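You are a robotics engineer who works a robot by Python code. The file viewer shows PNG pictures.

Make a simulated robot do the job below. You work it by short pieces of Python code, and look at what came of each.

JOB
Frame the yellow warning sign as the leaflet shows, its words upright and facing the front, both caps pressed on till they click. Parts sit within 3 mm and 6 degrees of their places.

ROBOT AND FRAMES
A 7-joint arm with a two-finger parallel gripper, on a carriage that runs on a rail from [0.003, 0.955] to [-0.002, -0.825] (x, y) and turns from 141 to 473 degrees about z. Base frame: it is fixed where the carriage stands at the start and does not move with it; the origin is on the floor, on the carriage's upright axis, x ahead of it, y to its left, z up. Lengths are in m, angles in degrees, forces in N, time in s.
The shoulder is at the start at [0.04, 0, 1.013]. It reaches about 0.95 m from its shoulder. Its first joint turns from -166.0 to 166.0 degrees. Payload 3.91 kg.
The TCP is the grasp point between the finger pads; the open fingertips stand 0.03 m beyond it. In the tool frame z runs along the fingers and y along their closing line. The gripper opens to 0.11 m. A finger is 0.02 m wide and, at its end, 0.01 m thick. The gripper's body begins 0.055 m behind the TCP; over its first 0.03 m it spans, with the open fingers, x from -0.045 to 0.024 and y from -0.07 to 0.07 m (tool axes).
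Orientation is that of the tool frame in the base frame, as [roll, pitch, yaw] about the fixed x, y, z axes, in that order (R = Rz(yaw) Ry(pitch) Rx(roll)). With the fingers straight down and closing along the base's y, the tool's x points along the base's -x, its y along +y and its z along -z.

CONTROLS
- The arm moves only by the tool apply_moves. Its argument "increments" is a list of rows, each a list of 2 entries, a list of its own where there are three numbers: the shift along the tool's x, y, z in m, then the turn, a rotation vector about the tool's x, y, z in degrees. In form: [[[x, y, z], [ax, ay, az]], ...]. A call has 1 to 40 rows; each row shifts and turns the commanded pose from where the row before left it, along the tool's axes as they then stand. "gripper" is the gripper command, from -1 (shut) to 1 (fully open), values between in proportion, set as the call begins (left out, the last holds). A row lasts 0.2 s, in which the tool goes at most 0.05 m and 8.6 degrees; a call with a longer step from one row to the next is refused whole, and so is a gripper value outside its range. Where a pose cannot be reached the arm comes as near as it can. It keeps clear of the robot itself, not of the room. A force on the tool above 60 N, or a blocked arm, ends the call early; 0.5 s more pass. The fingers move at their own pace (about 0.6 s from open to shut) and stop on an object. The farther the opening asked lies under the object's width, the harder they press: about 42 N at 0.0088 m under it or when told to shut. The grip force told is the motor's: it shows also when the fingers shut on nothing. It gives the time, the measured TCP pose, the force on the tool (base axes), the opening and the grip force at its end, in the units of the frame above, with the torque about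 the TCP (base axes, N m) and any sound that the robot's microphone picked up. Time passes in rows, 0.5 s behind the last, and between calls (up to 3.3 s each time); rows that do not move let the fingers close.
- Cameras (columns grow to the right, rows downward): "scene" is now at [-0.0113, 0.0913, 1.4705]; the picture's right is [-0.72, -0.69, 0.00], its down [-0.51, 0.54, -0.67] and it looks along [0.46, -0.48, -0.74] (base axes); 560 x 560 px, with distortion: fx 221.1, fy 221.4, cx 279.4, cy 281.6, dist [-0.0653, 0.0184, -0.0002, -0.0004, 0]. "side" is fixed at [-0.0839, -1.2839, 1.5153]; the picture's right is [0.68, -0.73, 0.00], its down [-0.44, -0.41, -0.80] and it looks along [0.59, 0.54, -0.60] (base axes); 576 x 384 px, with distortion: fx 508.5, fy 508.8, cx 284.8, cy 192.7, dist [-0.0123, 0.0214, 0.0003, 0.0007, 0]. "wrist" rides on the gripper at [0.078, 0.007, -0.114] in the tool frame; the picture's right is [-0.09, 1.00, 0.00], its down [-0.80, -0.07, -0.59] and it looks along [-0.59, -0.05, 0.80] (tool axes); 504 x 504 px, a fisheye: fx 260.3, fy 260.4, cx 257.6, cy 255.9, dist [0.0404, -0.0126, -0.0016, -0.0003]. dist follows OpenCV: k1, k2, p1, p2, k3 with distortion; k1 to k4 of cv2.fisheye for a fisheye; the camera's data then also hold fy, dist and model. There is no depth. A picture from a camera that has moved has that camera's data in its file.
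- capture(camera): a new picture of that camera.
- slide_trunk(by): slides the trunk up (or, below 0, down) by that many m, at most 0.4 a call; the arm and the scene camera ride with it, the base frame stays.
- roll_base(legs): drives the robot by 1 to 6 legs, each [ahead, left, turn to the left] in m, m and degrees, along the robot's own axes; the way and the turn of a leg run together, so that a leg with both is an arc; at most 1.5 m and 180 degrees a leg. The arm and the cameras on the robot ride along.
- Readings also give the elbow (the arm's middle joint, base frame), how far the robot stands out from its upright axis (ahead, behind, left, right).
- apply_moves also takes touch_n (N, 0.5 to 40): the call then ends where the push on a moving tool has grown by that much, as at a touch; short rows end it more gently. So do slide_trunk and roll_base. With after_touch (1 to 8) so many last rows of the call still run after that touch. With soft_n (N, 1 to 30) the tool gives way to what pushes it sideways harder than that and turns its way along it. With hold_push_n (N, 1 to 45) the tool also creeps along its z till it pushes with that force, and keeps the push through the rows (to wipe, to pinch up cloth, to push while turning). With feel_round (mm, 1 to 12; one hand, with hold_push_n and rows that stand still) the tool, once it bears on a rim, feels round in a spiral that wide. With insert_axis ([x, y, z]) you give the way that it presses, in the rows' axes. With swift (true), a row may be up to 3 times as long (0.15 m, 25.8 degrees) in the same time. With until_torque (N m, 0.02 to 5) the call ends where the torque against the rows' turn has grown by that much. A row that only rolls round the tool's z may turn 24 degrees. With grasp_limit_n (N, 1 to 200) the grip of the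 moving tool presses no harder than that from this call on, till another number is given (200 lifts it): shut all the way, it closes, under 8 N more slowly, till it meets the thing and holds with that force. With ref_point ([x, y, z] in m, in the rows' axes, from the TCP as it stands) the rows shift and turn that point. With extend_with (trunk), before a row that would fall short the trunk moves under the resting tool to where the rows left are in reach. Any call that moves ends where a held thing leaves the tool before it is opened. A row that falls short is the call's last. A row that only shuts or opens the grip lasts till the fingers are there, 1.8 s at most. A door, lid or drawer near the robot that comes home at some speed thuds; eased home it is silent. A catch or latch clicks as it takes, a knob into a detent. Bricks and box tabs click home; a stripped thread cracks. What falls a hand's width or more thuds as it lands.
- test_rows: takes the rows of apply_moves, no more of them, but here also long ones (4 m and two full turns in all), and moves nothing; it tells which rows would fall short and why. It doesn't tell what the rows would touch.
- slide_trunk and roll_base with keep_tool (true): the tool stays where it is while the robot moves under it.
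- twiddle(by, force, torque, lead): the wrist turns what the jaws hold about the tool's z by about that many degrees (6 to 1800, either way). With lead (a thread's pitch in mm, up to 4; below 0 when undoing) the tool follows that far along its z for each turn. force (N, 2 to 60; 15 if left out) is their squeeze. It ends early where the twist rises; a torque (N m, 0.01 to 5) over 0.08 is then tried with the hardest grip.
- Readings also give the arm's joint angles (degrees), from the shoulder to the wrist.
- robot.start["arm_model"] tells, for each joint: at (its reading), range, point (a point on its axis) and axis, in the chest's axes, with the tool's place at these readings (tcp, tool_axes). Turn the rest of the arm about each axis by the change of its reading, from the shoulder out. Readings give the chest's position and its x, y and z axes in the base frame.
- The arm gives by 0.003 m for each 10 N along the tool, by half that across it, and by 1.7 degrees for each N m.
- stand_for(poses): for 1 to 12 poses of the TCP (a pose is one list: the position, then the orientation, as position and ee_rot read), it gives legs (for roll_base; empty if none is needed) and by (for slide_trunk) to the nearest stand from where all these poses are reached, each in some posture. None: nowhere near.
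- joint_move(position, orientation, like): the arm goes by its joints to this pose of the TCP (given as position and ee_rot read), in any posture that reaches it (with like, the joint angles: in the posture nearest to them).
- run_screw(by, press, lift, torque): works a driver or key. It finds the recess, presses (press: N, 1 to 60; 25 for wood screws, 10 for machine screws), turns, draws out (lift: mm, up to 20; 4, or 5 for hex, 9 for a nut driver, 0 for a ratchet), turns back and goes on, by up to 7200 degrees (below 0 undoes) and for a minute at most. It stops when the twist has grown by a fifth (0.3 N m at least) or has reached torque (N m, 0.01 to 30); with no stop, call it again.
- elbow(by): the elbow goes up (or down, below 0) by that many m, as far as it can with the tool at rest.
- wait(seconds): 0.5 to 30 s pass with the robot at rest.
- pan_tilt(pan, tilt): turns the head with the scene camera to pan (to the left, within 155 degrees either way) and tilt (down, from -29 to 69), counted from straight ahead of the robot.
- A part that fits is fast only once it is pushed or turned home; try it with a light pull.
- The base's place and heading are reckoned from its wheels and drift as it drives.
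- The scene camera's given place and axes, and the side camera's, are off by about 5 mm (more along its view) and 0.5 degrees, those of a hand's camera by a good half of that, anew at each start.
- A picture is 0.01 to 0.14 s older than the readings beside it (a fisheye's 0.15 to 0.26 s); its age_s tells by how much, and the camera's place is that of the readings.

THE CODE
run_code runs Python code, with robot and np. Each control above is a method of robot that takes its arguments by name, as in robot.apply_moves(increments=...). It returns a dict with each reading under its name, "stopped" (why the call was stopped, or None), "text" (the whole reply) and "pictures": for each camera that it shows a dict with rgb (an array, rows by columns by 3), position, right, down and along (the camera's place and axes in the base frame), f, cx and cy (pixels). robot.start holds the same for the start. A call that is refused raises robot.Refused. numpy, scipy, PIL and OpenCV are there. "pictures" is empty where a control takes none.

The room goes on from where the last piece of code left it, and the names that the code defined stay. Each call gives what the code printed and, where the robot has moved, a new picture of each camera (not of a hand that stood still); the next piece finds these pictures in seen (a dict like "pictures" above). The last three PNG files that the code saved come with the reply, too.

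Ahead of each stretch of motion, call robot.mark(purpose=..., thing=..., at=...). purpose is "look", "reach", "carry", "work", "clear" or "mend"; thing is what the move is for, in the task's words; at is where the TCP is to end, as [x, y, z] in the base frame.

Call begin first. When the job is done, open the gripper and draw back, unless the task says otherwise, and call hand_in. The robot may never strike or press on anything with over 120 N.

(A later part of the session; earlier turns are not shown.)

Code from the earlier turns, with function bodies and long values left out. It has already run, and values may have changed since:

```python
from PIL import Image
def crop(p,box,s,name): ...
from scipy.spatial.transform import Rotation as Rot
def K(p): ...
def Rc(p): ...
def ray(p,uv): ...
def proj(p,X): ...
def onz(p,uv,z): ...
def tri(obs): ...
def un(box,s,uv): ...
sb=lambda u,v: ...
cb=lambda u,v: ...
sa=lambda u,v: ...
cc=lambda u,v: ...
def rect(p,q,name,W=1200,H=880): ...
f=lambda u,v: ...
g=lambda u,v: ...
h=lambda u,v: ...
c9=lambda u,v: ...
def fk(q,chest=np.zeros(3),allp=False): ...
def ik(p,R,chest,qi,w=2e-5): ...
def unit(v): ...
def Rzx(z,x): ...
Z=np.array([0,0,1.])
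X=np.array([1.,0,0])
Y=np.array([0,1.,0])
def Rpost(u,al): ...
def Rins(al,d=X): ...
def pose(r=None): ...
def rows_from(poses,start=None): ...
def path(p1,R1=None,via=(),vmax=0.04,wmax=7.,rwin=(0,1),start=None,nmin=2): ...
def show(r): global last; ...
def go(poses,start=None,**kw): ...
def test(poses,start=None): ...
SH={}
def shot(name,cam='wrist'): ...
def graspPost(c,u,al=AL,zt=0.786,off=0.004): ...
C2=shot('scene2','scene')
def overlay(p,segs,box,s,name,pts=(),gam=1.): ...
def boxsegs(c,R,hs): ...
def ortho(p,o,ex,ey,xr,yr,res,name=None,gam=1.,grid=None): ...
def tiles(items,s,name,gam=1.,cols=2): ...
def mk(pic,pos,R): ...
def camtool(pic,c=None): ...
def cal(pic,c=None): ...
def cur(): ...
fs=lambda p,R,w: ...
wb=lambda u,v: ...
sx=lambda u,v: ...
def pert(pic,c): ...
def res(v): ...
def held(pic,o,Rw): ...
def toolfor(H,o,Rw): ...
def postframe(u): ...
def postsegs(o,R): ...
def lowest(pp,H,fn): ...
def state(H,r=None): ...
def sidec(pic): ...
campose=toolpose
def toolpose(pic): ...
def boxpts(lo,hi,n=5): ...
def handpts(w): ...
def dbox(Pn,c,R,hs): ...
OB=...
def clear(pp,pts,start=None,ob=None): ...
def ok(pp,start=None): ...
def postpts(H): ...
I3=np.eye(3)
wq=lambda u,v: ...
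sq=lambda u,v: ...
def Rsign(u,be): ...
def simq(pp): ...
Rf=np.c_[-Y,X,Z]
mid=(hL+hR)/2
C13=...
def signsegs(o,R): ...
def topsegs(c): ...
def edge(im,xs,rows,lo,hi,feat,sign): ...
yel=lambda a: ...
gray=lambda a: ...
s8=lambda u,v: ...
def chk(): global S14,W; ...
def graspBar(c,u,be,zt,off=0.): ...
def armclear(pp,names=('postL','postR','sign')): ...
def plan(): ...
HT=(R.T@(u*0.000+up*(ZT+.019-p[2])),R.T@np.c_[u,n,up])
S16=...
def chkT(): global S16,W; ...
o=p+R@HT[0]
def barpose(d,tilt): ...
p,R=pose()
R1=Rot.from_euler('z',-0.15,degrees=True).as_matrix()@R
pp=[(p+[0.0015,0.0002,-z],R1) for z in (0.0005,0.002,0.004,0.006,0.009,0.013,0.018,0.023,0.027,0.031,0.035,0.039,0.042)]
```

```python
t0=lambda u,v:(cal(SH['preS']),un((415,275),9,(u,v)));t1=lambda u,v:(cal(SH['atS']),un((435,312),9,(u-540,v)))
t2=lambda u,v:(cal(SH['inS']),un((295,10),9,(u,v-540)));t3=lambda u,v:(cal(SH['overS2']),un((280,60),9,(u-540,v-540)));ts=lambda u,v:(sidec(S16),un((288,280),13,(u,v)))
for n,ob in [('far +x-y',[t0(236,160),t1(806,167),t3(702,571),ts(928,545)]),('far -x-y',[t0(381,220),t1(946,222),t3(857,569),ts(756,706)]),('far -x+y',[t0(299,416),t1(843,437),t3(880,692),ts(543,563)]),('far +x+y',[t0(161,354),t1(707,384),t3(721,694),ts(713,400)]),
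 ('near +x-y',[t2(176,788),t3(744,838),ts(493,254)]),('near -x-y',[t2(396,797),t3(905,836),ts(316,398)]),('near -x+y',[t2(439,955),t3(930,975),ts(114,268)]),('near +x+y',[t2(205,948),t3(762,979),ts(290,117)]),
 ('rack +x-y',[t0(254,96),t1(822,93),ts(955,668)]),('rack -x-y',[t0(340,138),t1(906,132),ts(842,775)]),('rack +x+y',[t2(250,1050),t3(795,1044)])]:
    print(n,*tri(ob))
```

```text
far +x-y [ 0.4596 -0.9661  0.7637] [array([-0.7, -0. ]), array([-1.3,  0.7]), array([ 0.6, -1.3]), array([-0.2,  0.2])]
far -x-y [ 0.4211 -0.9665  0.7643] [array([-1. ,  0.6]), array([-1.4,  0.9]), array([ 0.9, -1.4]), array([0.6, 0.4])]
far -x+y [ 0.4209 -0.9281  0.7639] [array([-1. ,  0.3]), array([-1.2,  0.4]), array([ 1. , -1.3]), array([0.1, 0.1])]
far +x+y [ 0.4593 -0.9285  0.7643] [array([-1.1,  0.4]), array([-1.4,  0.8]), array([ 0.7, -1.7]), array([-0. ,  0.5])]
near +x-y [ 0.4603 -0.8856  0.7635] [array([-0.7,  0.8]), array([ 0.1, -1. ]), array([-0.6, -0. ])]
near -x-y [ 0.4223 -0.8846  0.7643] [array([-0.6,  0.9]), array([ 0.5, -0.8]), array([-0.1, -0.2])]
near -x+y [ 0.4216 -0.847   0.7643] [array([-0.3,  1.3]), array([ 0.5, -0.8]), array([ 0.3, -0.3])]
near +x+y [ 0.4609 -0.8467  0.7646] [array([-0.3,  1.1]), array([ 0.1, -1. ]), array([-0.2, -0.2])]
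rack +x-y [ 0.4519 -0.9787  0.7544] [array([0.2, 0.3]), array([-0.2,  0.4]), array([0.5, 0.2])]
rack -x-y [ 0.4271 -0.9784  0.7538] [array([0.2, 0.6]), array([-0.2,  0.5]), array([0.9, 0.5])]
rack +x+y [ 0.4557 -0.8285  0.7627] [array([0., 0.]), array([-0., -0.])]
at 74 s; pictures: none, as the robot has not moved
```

```python
OB['topbar']=(mid+[-.002,0,.18],I3,np.array([.022,.12,.02]))
cap1=np.array([0.4413,-0.866,0.764]);cap2=np.array([0.4408,-0.9465,0.764])
RV=Rzx(-Z,-Y)
pre=cap1+[0,0,.05]
def plan():
    p,R=pose();return path(pre,RV,via=[p+[0.005,.02,.13],np.array([0.43,-0.68,1.10]),pre+[0,0,.16]],vmax=0.04)
pp=plan()
a=clear(pp,handpts(.075));armclear(pp)
if a>0.01 and ok(pp):
    robot.mark(purpose='clear',thing='top bar',at=pp[3][0].tolist())
    r=show(robot.apply_moves(increments=[[[0,0,0],[0,0,0]]],gripper=0.36))
    Wr=shot('relT')
    robot.mark(purpose='reach',thing='first cap',at=(cap1+[0,0,.025]).tolist())
    r=go(plan());W=shot('preC1');S18=shot('side18','side');print(pre,campose(W)[0])
    ortho(cal(W),cap1,-X,Y,(-.05,.05),(-.11,.04),0.00015,'a.png',grid=0.01,gam=0.6)
    overlay(sidec(S18),fs(*pose(),.0747)+boxsegs(cap1-[0,0,.002],I3,[.0195,.0195,.002]),(265,230,365,340),10,'b.png',gam=0.6)
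    crop(W,(195,130,315,260),8,'c.png')
```

```text
{'table': (0.0375, 15), 'base': (0.1153, 15), 'postR': (0.0321, 7), 'leaf': (0.2437, 0), 'postL': (0.0675, 0), 'sign': (0.0318, 1), 'topbar': (0.0086, 2)}
forearm {'postL': 0.157, 'postR': 0.115, 'sign': 0.155} [  29.   33.    0.  116.   -0.   31. -118.]
at 74 s; pictures: none, as the robot has not moved
```

```python
def plan():
    p,R=pose();return path(pre,RV,via=[p+[0.018,.03,.15],np.array([0.43,-0.68,1.10]),pre+[0,0,.16]],vmax=0.04)
pp=plan()
a=clear(pp,handpts(.075))
if a>0.011 and ok(pp):
    robot.mark(purpose='clear',thing='top bar',at=pp[3][0].tolist())
    r=show(robot.apply_moves(increments=[[[0,0,0],[0,0,0]]],gripper=0.36))
    Wr=shot('relT')
    robot.mark(purpose='reach',thing='first cap',at=(cap1+[0,0,.025]).tolist())
    r=go(plan());W=shot('preC1');S18=shot('side18','side');print(pre,campose(W)[0])
    ortho(cal(W),cap1,-X,Y,(-.05,.05),(-.11,.04),0.00015,'a.png',grid=0.01,gam=0.6)
    overlay(sidec(S18),fs(*pose(),.0747)+boxsegs(cap1-[0,0,.002],I3,[.0195,.0195,.002]),(265,230,365,340),10,'b.png',gam=0.6)
    crop(W,(195,130,315,260),8,'c.png')
```

```text
{'table': (0.0375, 15), 'base': (0.1153, 15), 'postR': (0.0318, 7), 'leaf': (0.2435, 0), 'postL': (0.0674, 0), 'sign': (0.032, 0), 'topbar': (0.0132, 2)}
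16 every row is in reach
clock: 74.9
position: [0.5589, -0.5864, 0.9814]
ee_rot: [179.9, -19.7, -89.9]
contact_force: [0.4, -0.6, -0.2]
mean force: [-0.22, 0.2, -0.96]
moment: [-0.02, -0.02, -0.03]
gripper_width: 0.0751
gripper_force: 0.0
joint angles: [-15.6, 27.8, -1.4, 93.7, -20.4, 65.0, -66.3]
joints allow a turn about the tool's z of: [300.0, -120.0]
robot x, y, heading: [-0.0019, -0.6472, -0.2]
chest position: [-0.0022, -0.6484, 1.0119]
clock: 78.6
position: [0.4414, -0.8674, 0.8142]
ee_rot: [-179.8, 0.1, -90.0]
contact_force: [0.7, 0.3, 0.0]
moment: [0.01, 0.0, 0.0]
gripper_width: 0.0751
gripper_force: 0.0
joint angles: [23.6, 33.7, -5.5, 115.6, 6.2, 30.8, -123.8]
joints allow a turn about the tool's z of: [350.0, -110.0]
robot x, y, heading: [-0.0019, -0.6472, -0.2]
chest position: [-0.0023, -0.6484, 1.0122]
[ 0.4413 -0.866   0.814 ] [ 0.4429 -0.8672  0.8146]
at 79 s; pictures: scene, wrist, side, a.png, b.png, c.png
```

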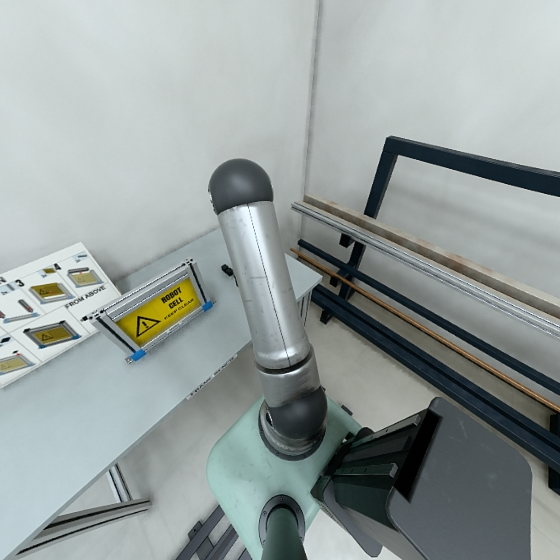

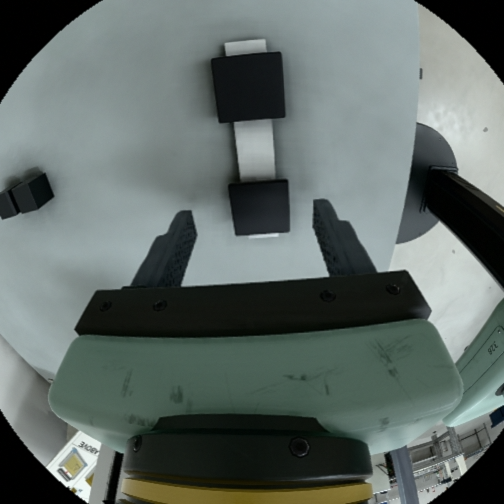

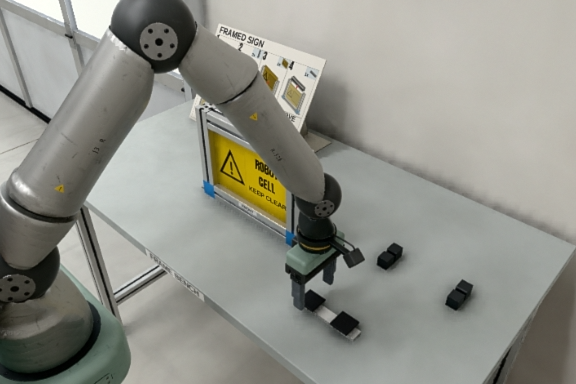

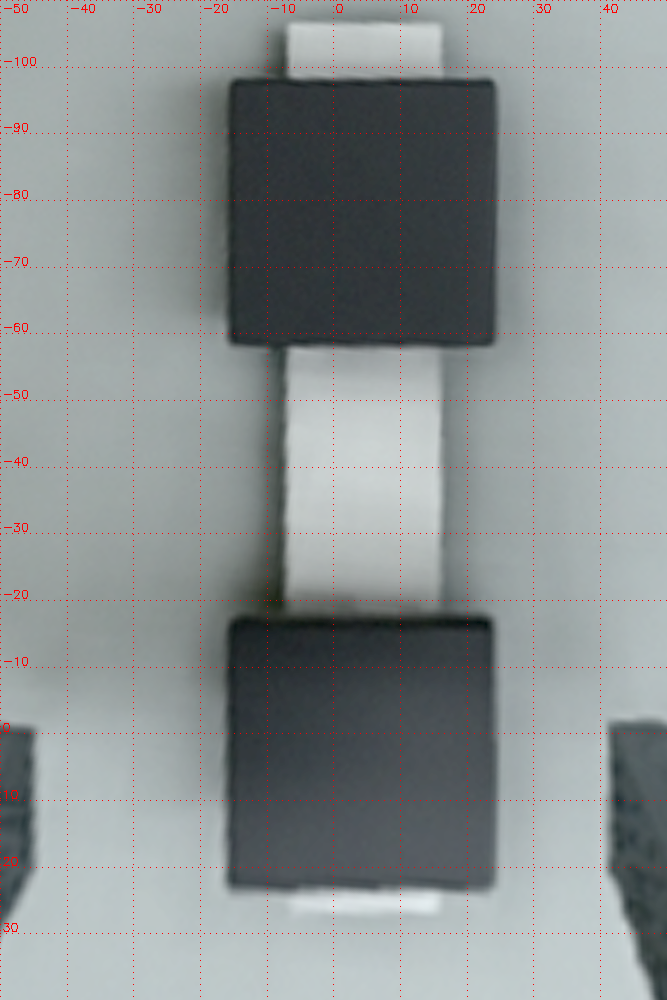

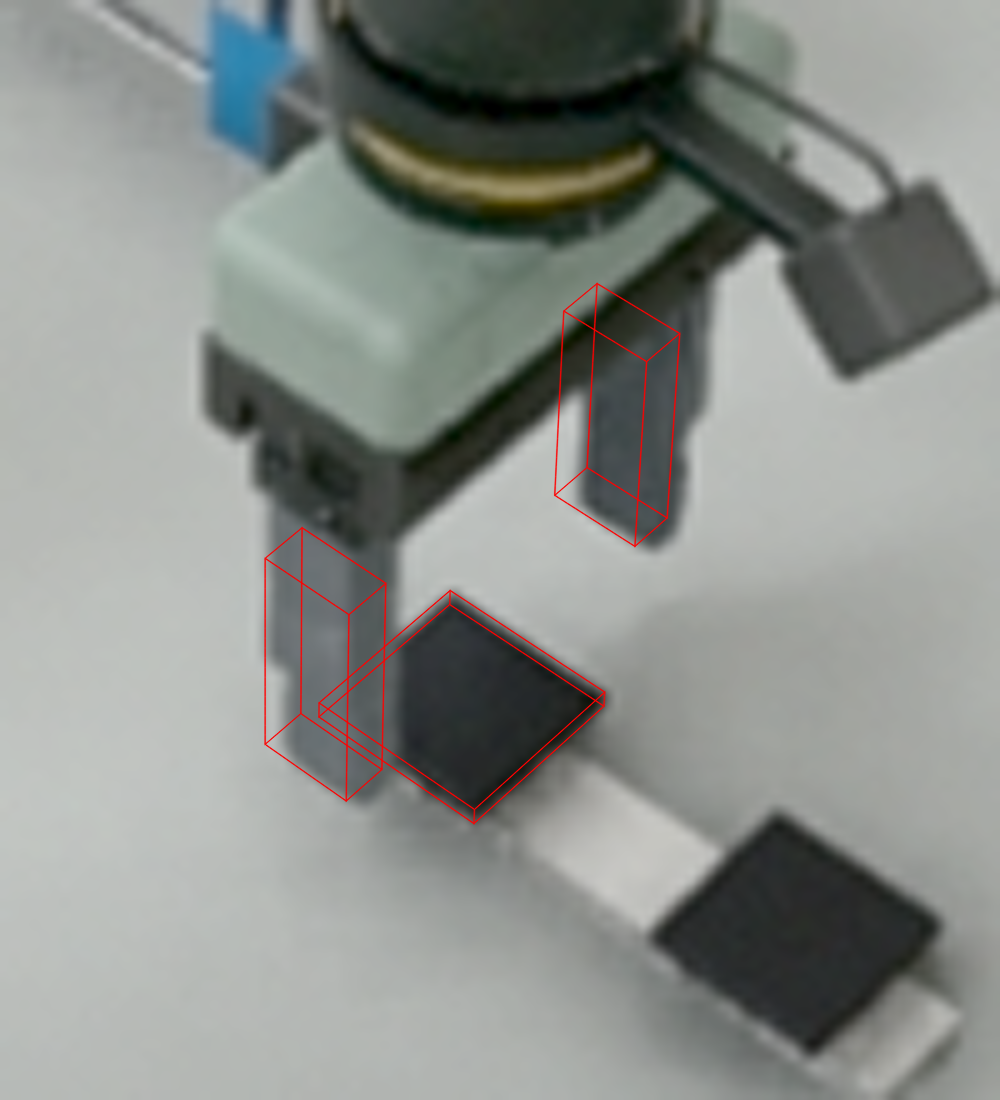

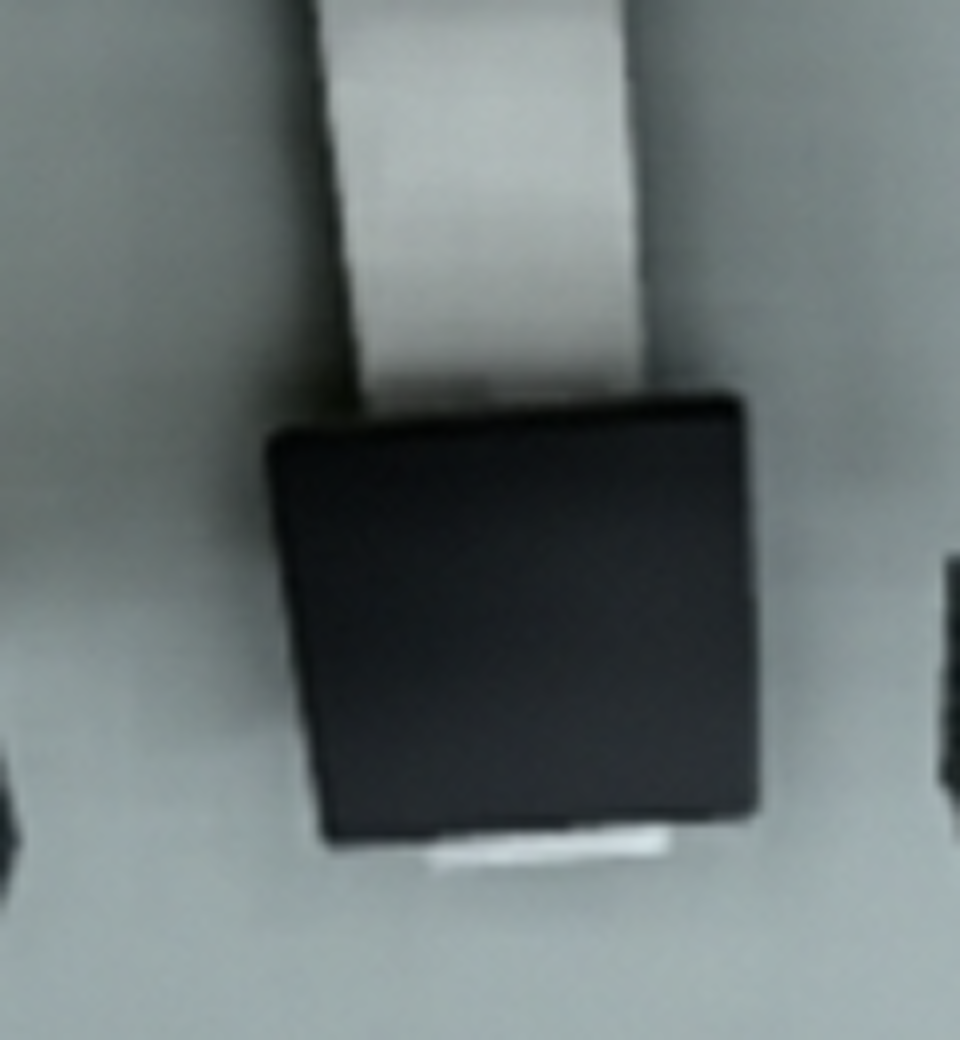

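```python
cap1=np.array([0.4371,-0.8643,0.767]);cap2=np.array([0.4369,-0.9442,0.767])
r=go(path(cap1+[0,0,.0245],RV,vmax=0.012),gripper=0.1)
def capview(name):
    global W,S18
    W=shot(name);S18=shot('side18','side');p,R=pose()
    t=camtool(W)
    ortho(t,[0,0,0.0245],[0,1,0],[-1,0,0],(-.04,.04),(-.035,.035),0.0001,'a.png',grid=0.005,gam=0.55)
    tiles([(S18,(275,255,365,340))],11,'b.png',gam=0.55,cols=1)
capview('atC1')
```

```text
clock: 79.4
position: [0.4368, -0.8643, 0.791]
ee_rot: [179.8, -0.3, -90.0]
contact_force: [-0.3, 0.2, 0.8]
moment: [-0.05, -0.03, 0.03]
gripper_width: 0.0606
gripper_force: 0.2
joint angles: [23.4, 36.1, -5.3, 116.6, 6.0, 27.5, -123.3]
joints allow a turn about the tool's z of: [350.0, -110.0]
robot x, y, heading: [-0.0019, -0.6472, -0.2]
chest position: [-0.0024, -0.6484, 1.0122]
at 79 s; pictures: scene, wrist, side, a.png, b.png
```

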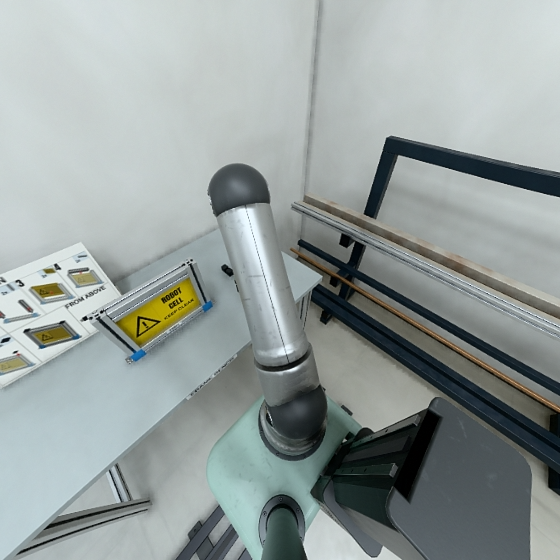

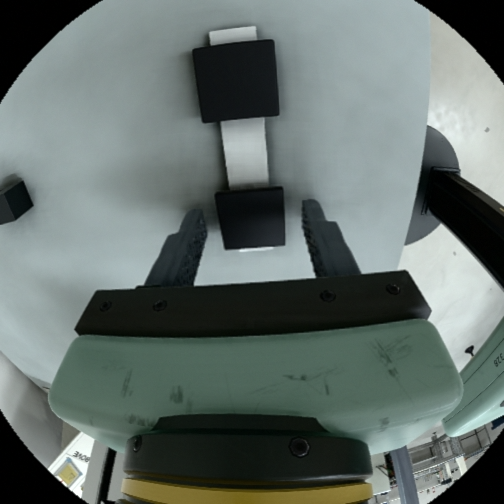

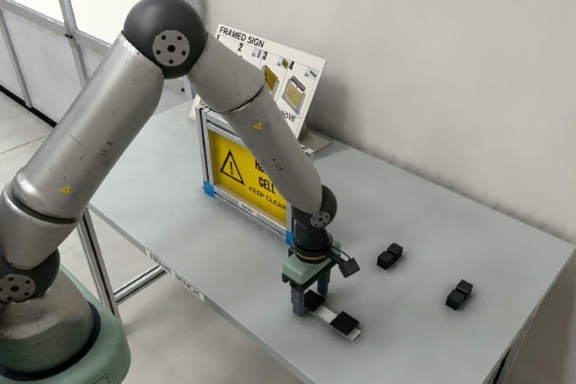

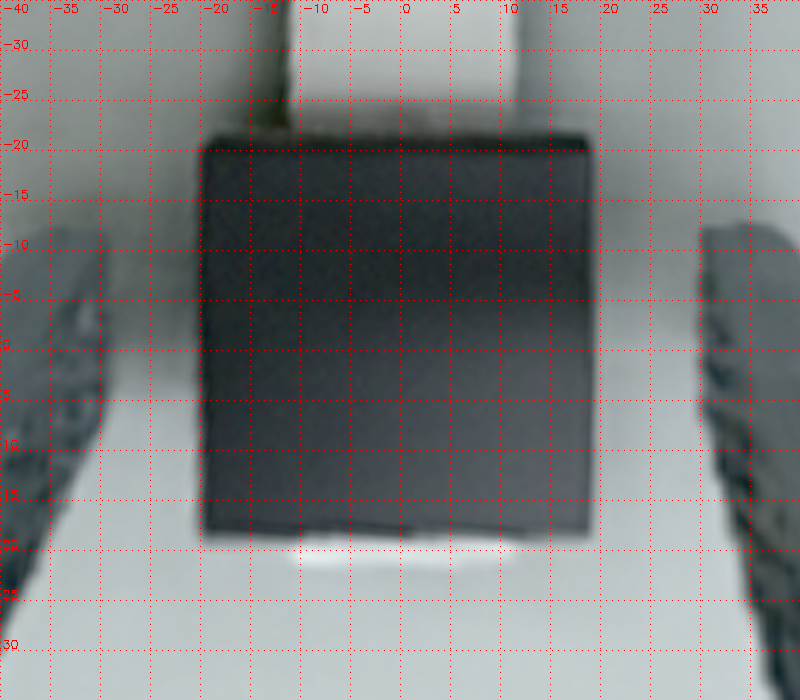

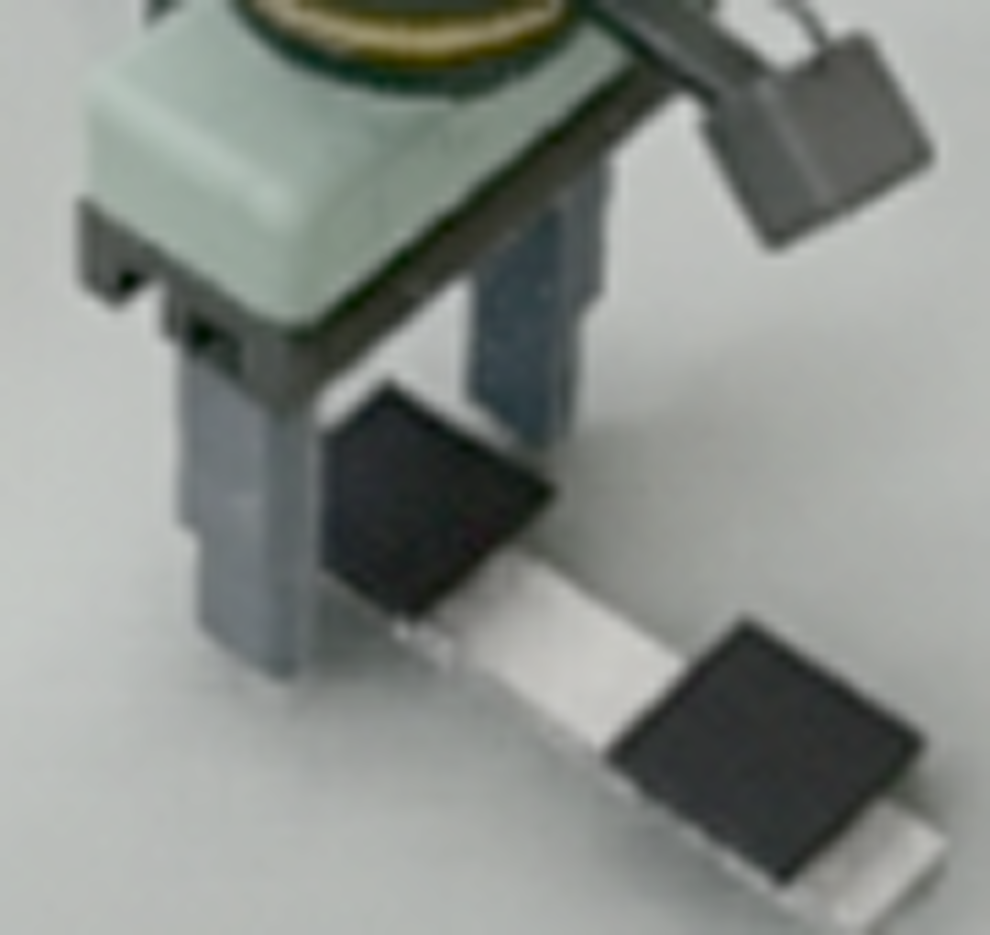

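```python
r=show(robot.apply_moves(increments=[[[0,0,0],[0,0,0]]],gripper=-1,grasp_limit_n=35))
capview('gripC1')
```

```text
clock: 80.4
position: [0.4371, -0.864, 0.7906]
ee_rot: [179.8, -0.3, -90.0]
contact_force: [0.1, -0.1, -0.5]
mean force: [0.0, -0.14, -0.03]
moment: [0.01, 0.02, 0.02]
gripper_width: 0.0387
gripper_force: 31.9
joint angles: [23.4, 36.2, -5.3, 116.6, 6.0, 27.5, -123.3]
joints allow a turn about the tool's z of: [350.0, -110.0]
robot x, y, heading: [-0.0019, -0.6472, -0.2]
chest position: [-0.0022, -0.6484, 1.0122]
at 80 s; pictures: scene, wrist, side, a.png, b.png
```

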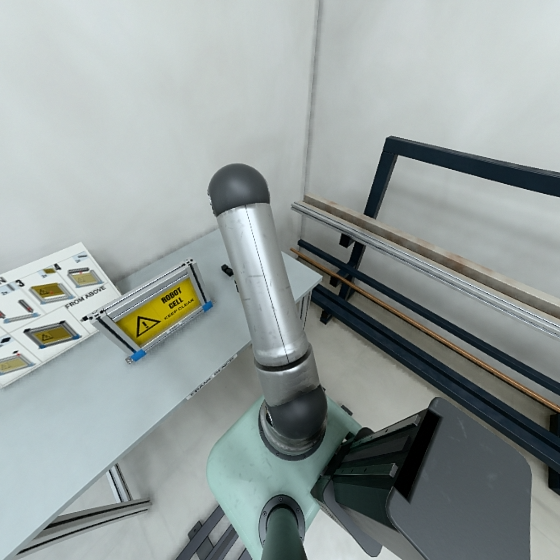

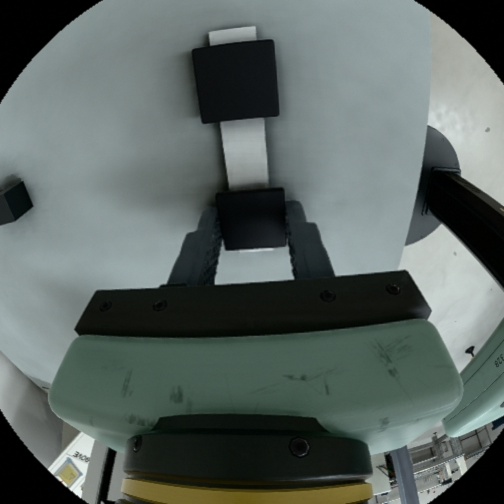

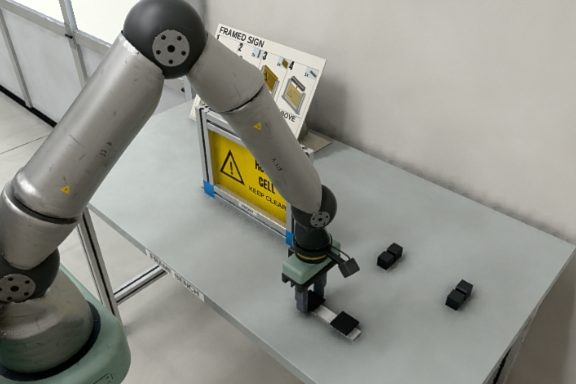

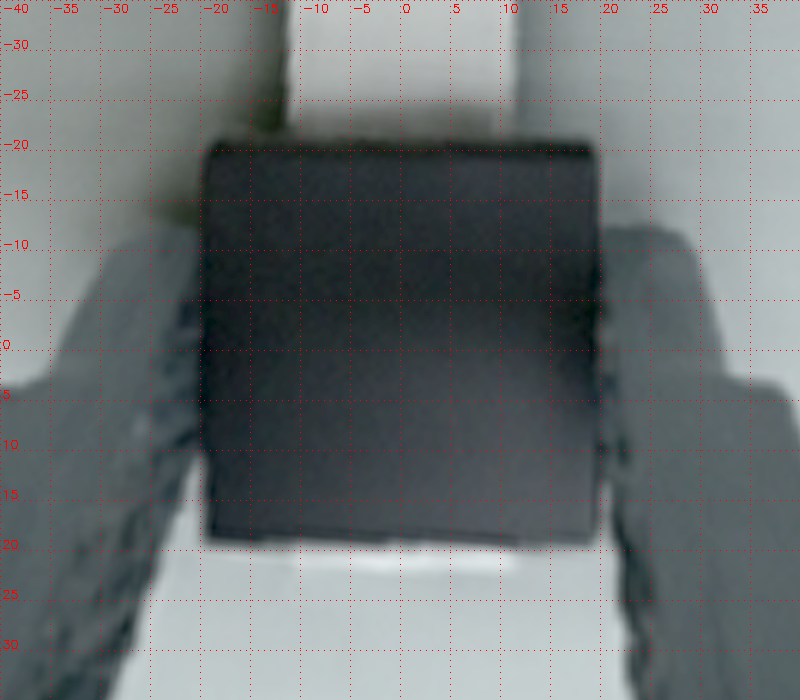

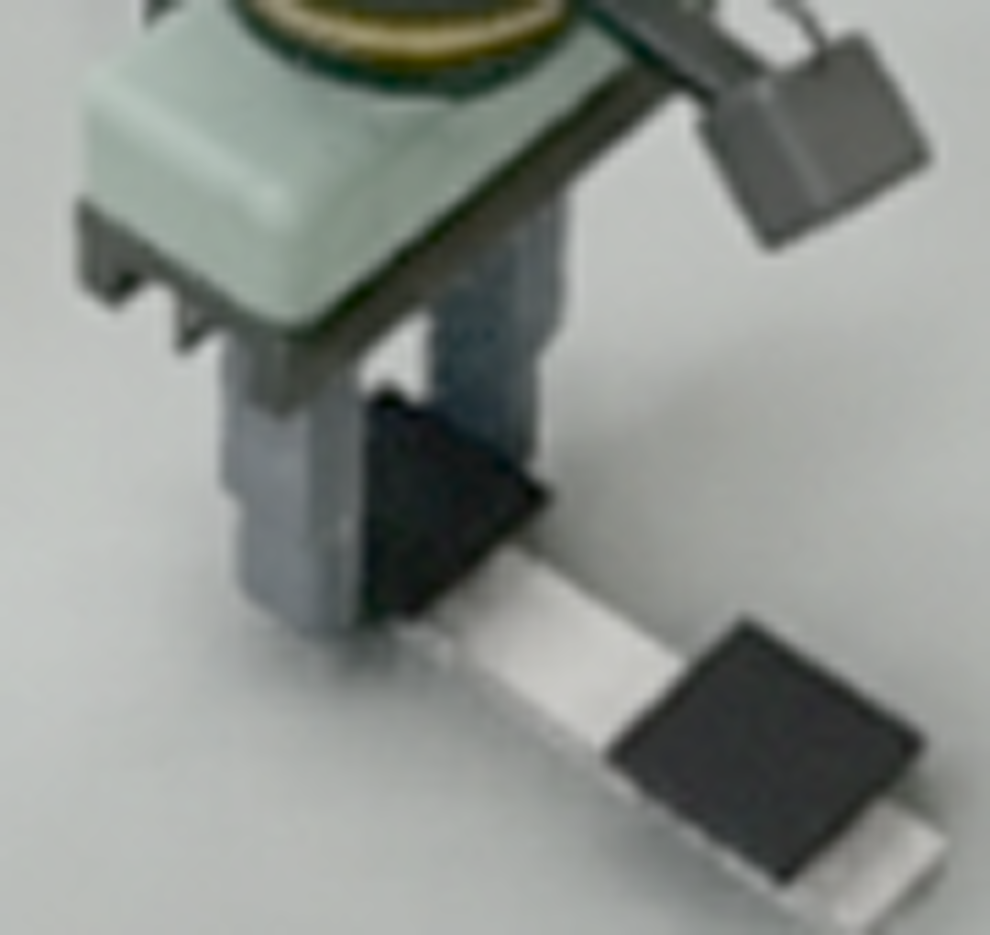

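```python
ZP=0.985
tR=np.array([0.5586,-0.7262,ZP]);tL=tR+[-0.0008,.28,0]
cappts=np.vstack([boxpts([-.02,-.02,.024],[.02,.02,.028]),boxpts([-.005,-.005,.028],[.005,.005,.046])])
p,R=pose();p1=tR+[0,0,.024+.036]
pp=path(p1,RV,via=[p+[0,0,.12],p+[0,0,.30],p1+[-.02,-.02,.06]],vmax=0.04)
a=clear(pp[1:],np.vstack([handpts(.039),cappts]),start=pp[0]);print(np.array([x[0] for x in pp[:3]]))
def postview(name,t):
    global W,S18
    W=shot(name);S18=shot('side18','side');p,R=pose();print('cap rel. post mm',(p+R@[0,0,.024]-t)*1000,'peg',(p+R@[0,0,.042]-t)*1000)
    ortho(cal(W),t,-X,Y,(-.03,.03),(-.04,.04),0.0001,'t1.png',grid=0.005,gam=0.7)
    ortho(cal(W),np.r_[t[:2],(p+R@[0,0,.024])[2]],-X,Y,(-.03,.03),(-.04,.04),0.0001,'t2.png',grid=0.005,gam=0.55)
    Image.fromarray(np.hstack([np.array(Image.open('t1.png')),np.array(Image.open('t2.png'))])).save('a.png')
    u,v=np.int32(proj(sidec(S18),t))
    tiles([(S18,(u-32,v-48,u+38,v+25))],13,'b.png',gam=0.7,cols=1)
if a>0.002 and ok(pp):
    robot.mark(purpose='carry',thing='first cap',at=(tR+[0,0,.03]).tolist())
    r=go(pp);postview('overC1',tR)
```

```text
{'table': (0.0133, 0), 'base': (0.109, 0), 'postR': (0.0125, 11), 'leaf': (0.3315, 11), 'postL': (0.2414, 11), 'sign': (0.0412, 11), 'topbar': (0.0191, 11)}
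[[ 0.4371 -0.864   0.7982]
 [ 0.4372 -0.8639  0.8212]
 [ 0.438  -0.863   0.8594]]
13 every row is in reach
clock: 83.4
position: [0.5571, -0.728, 1.0442]
ee_rot: [179.8, 0.3, -90.0]
contact_force: [0.1, 0.8, 0.1]
moment: [-0.02, 0.0, 0.0]
gripper_width: 0.0387
gripper_force: 32.3
joint angles: [8.1, 22.1, -0.3, 90.1, 0.5, 68.0, -99.0]
joints allow a turn about the tool's z of: [320.0, -80.0]
robot x, y, heading: [-0.0019, -0.6472, -0.2]
chest position: [-0.0021, -0.6484, 1.0122]
cap rel. post mm [-1.5838 -1.6743 35.2005] peg [-1.6466 -1.5801 17.2008]
at 83 s; pictures: scene, wrist, side, t2.png, a.png, b.png
```

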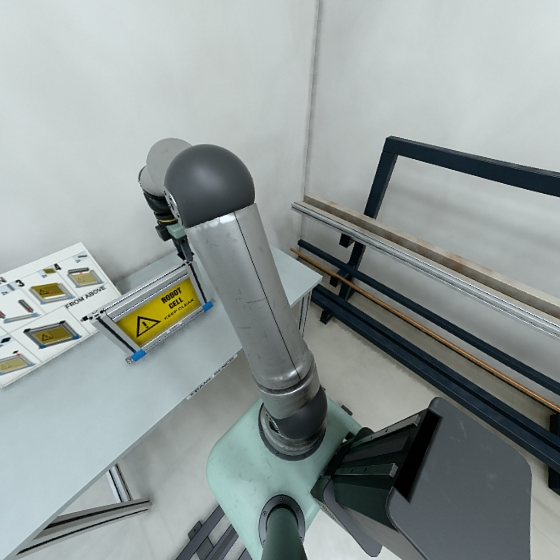

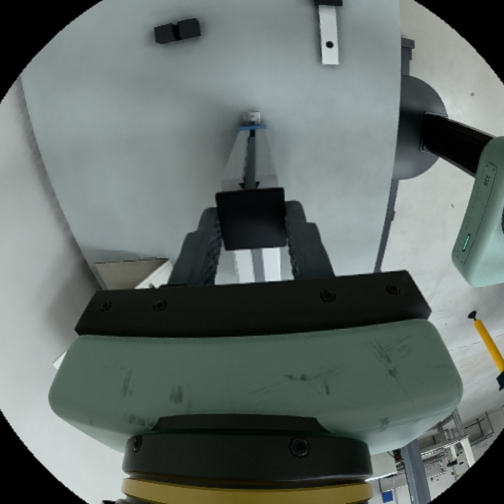

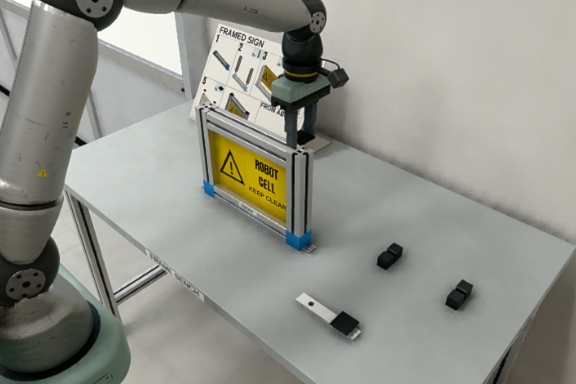

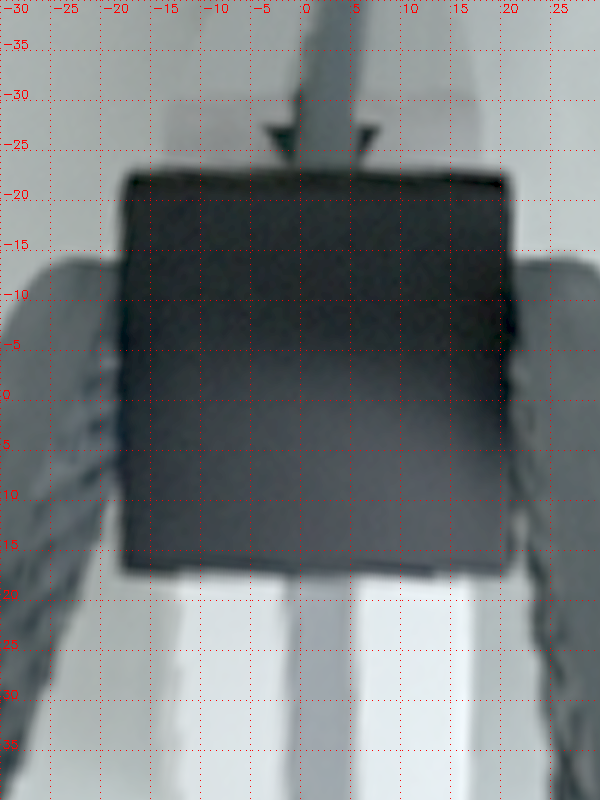

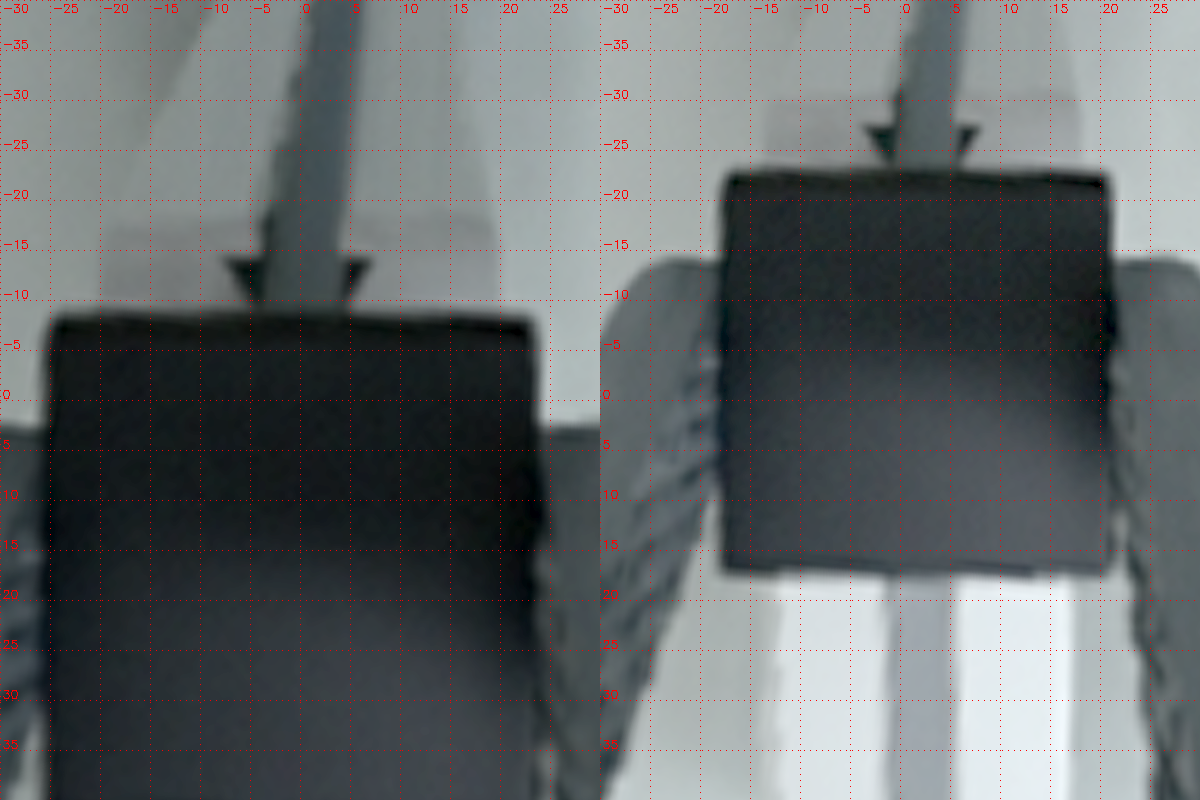

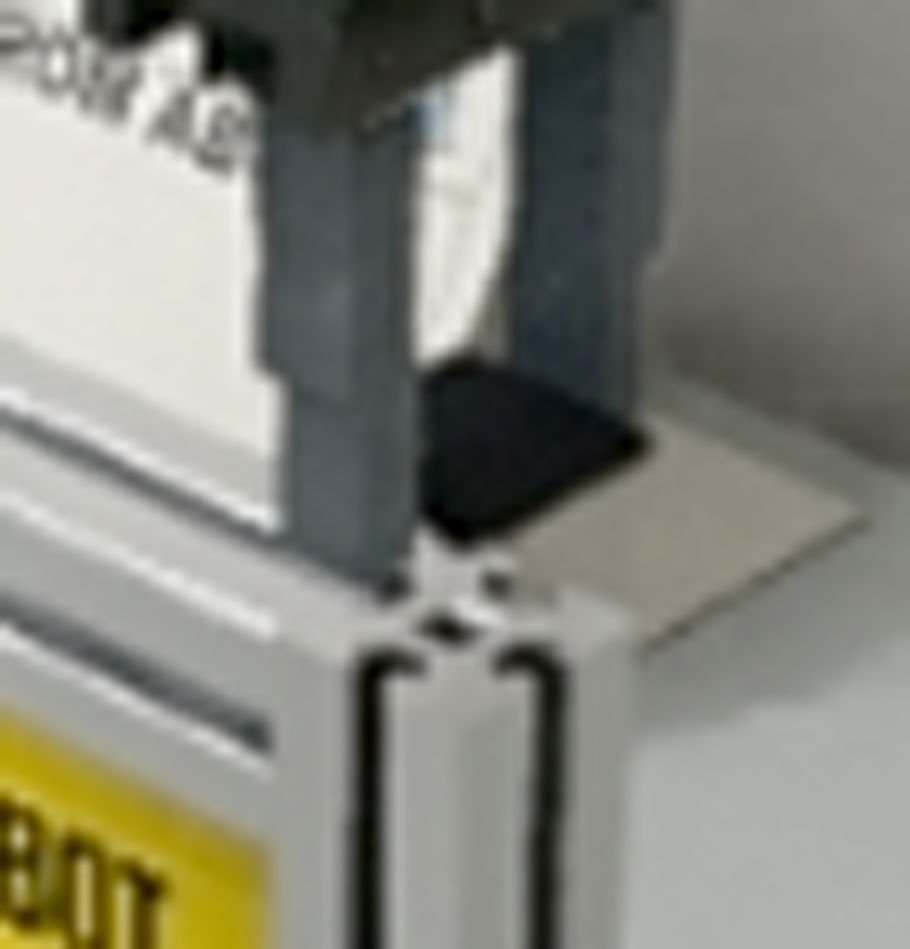

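```python
p,R=pose()
r=go(path(p+[0.0015,0.0037,-0.011],RV,vmax=0.008));postview('overC1b',tR)
```

```text
clock: 84.2
position: [0.558, -0.7221, 1.034]
ee_rot: [-179.8, 0.0, -90.0]
contact_force: [0.4, -0.2, 0.2]
moment: [0.02, -0.01, 0.05]
gripper_width: 0.0387
gripper_force: 32.3
joint angles: [7.6, 22.4, -0.2, 91.3, 0.1, 66.1, -98.2]
joints allow a turn about the tool's z of: [320.0, -80.0]
robot x, y, heading: [-0.0019, -0.6472, -0.2]
chest position: [-0.0022, -0.6484, 1.0122]
cap rel. post mm [-0.5162  4.1    25.0001] peg [-0.4534  4.1     7.0003]
at 84 s; pictures: scene, wrist, side, t2.png, a.png, b.png
```

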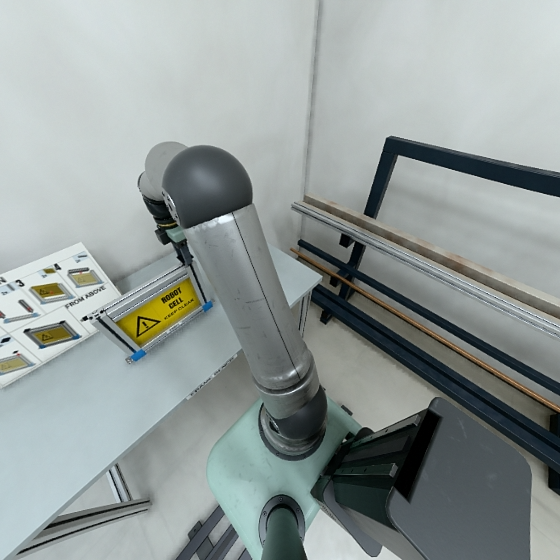

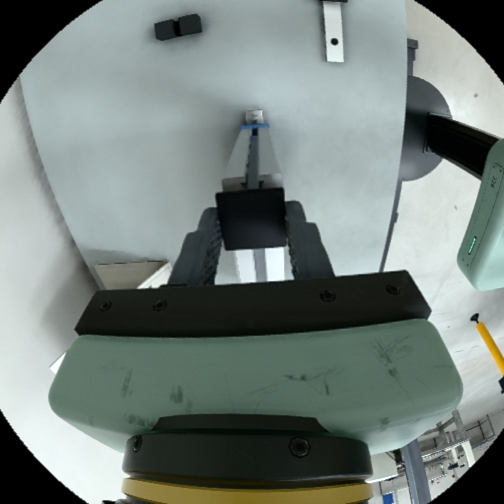

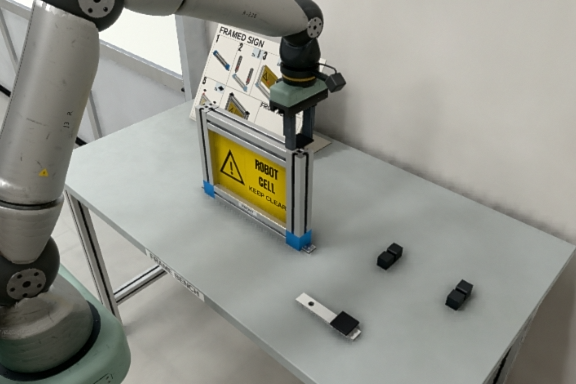

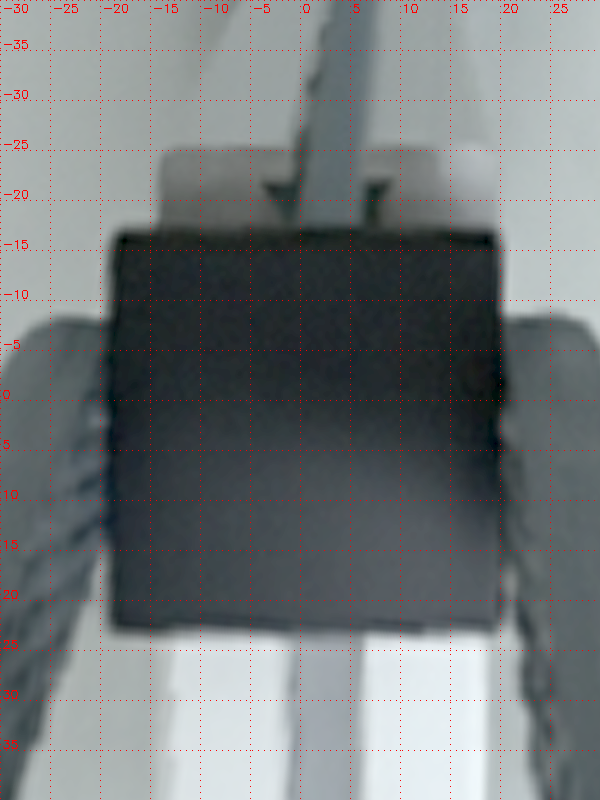

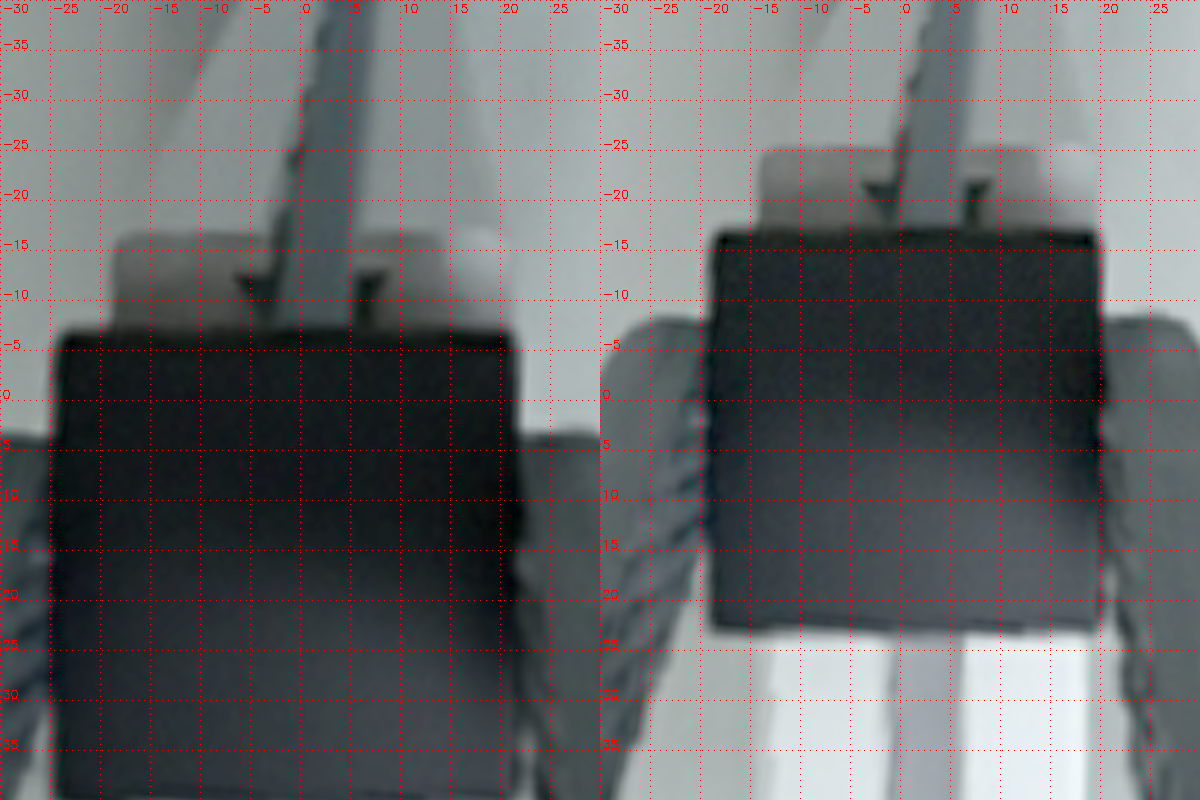

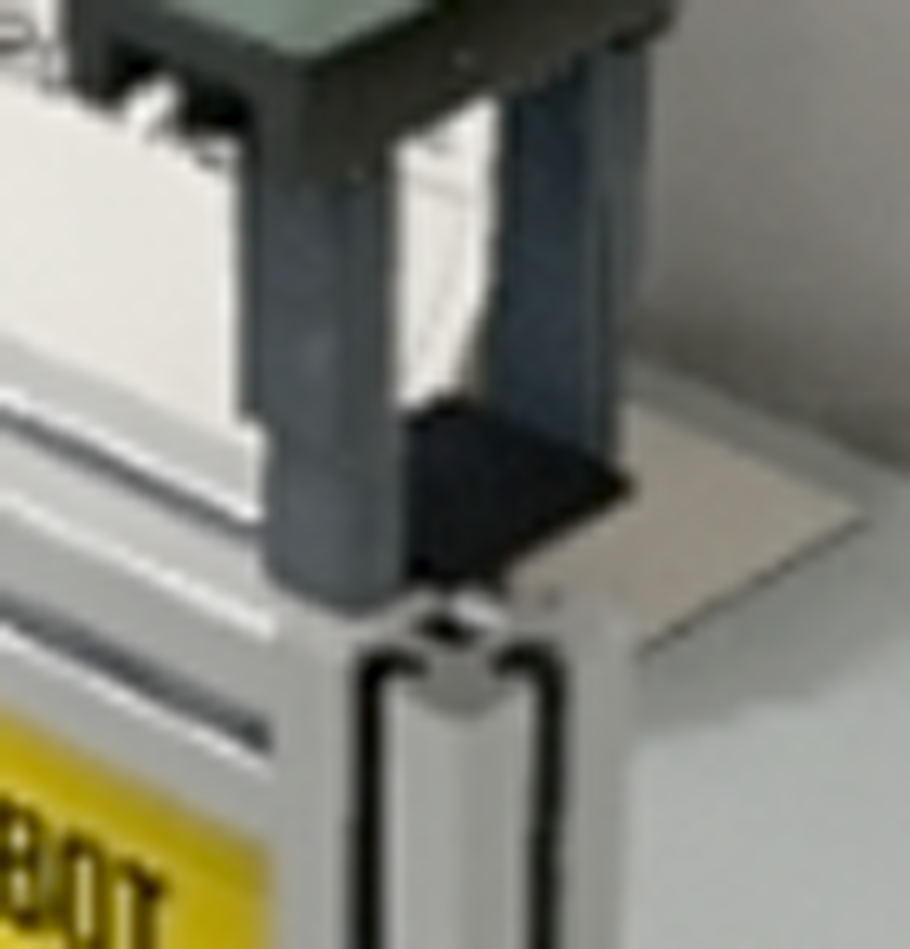

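```python
p,R=pose()
pp=[(p+[-0.0006,-0.0008,-z],R) for z in np.arange(0.002,0.0261,0.003)]
r=go(pp,touch_n=6);postview('inC1',tR)
```

```text
clock: 86.2
position: [0.5585, -0.723, 1.0204]
ee_rot: [-179.9, -0.1, -90.0]
contact_force: [-0.6, -0.9, 0.8]
moment: [-0.06, 0.05, 0.02]
gripper_width: 0.0387
gripper_force: 31.9
joint angles: [7.6, 23.1, -0.2, 92.5, 0.0, 64.2, -98.1]
joints allow a turn about the tool's z of: [320.0, -80.0]
robot x, y, heading: [-0.0019, -0.6472, -0.2]
chest position: [-0.0022, -0.6485, 1.0121]
stopped in row 8: the force on the tool changed by as much as was asked; the commanded pose now lies on the row's line, as far along as the tool got
cap rel. post mm [-0.0581  3.1581 11.4001] peg [-0.0267  3.1267 -6.5999]
at 86 s; pictures: scene, wrist, side, t2.png, a.png, b.png
```

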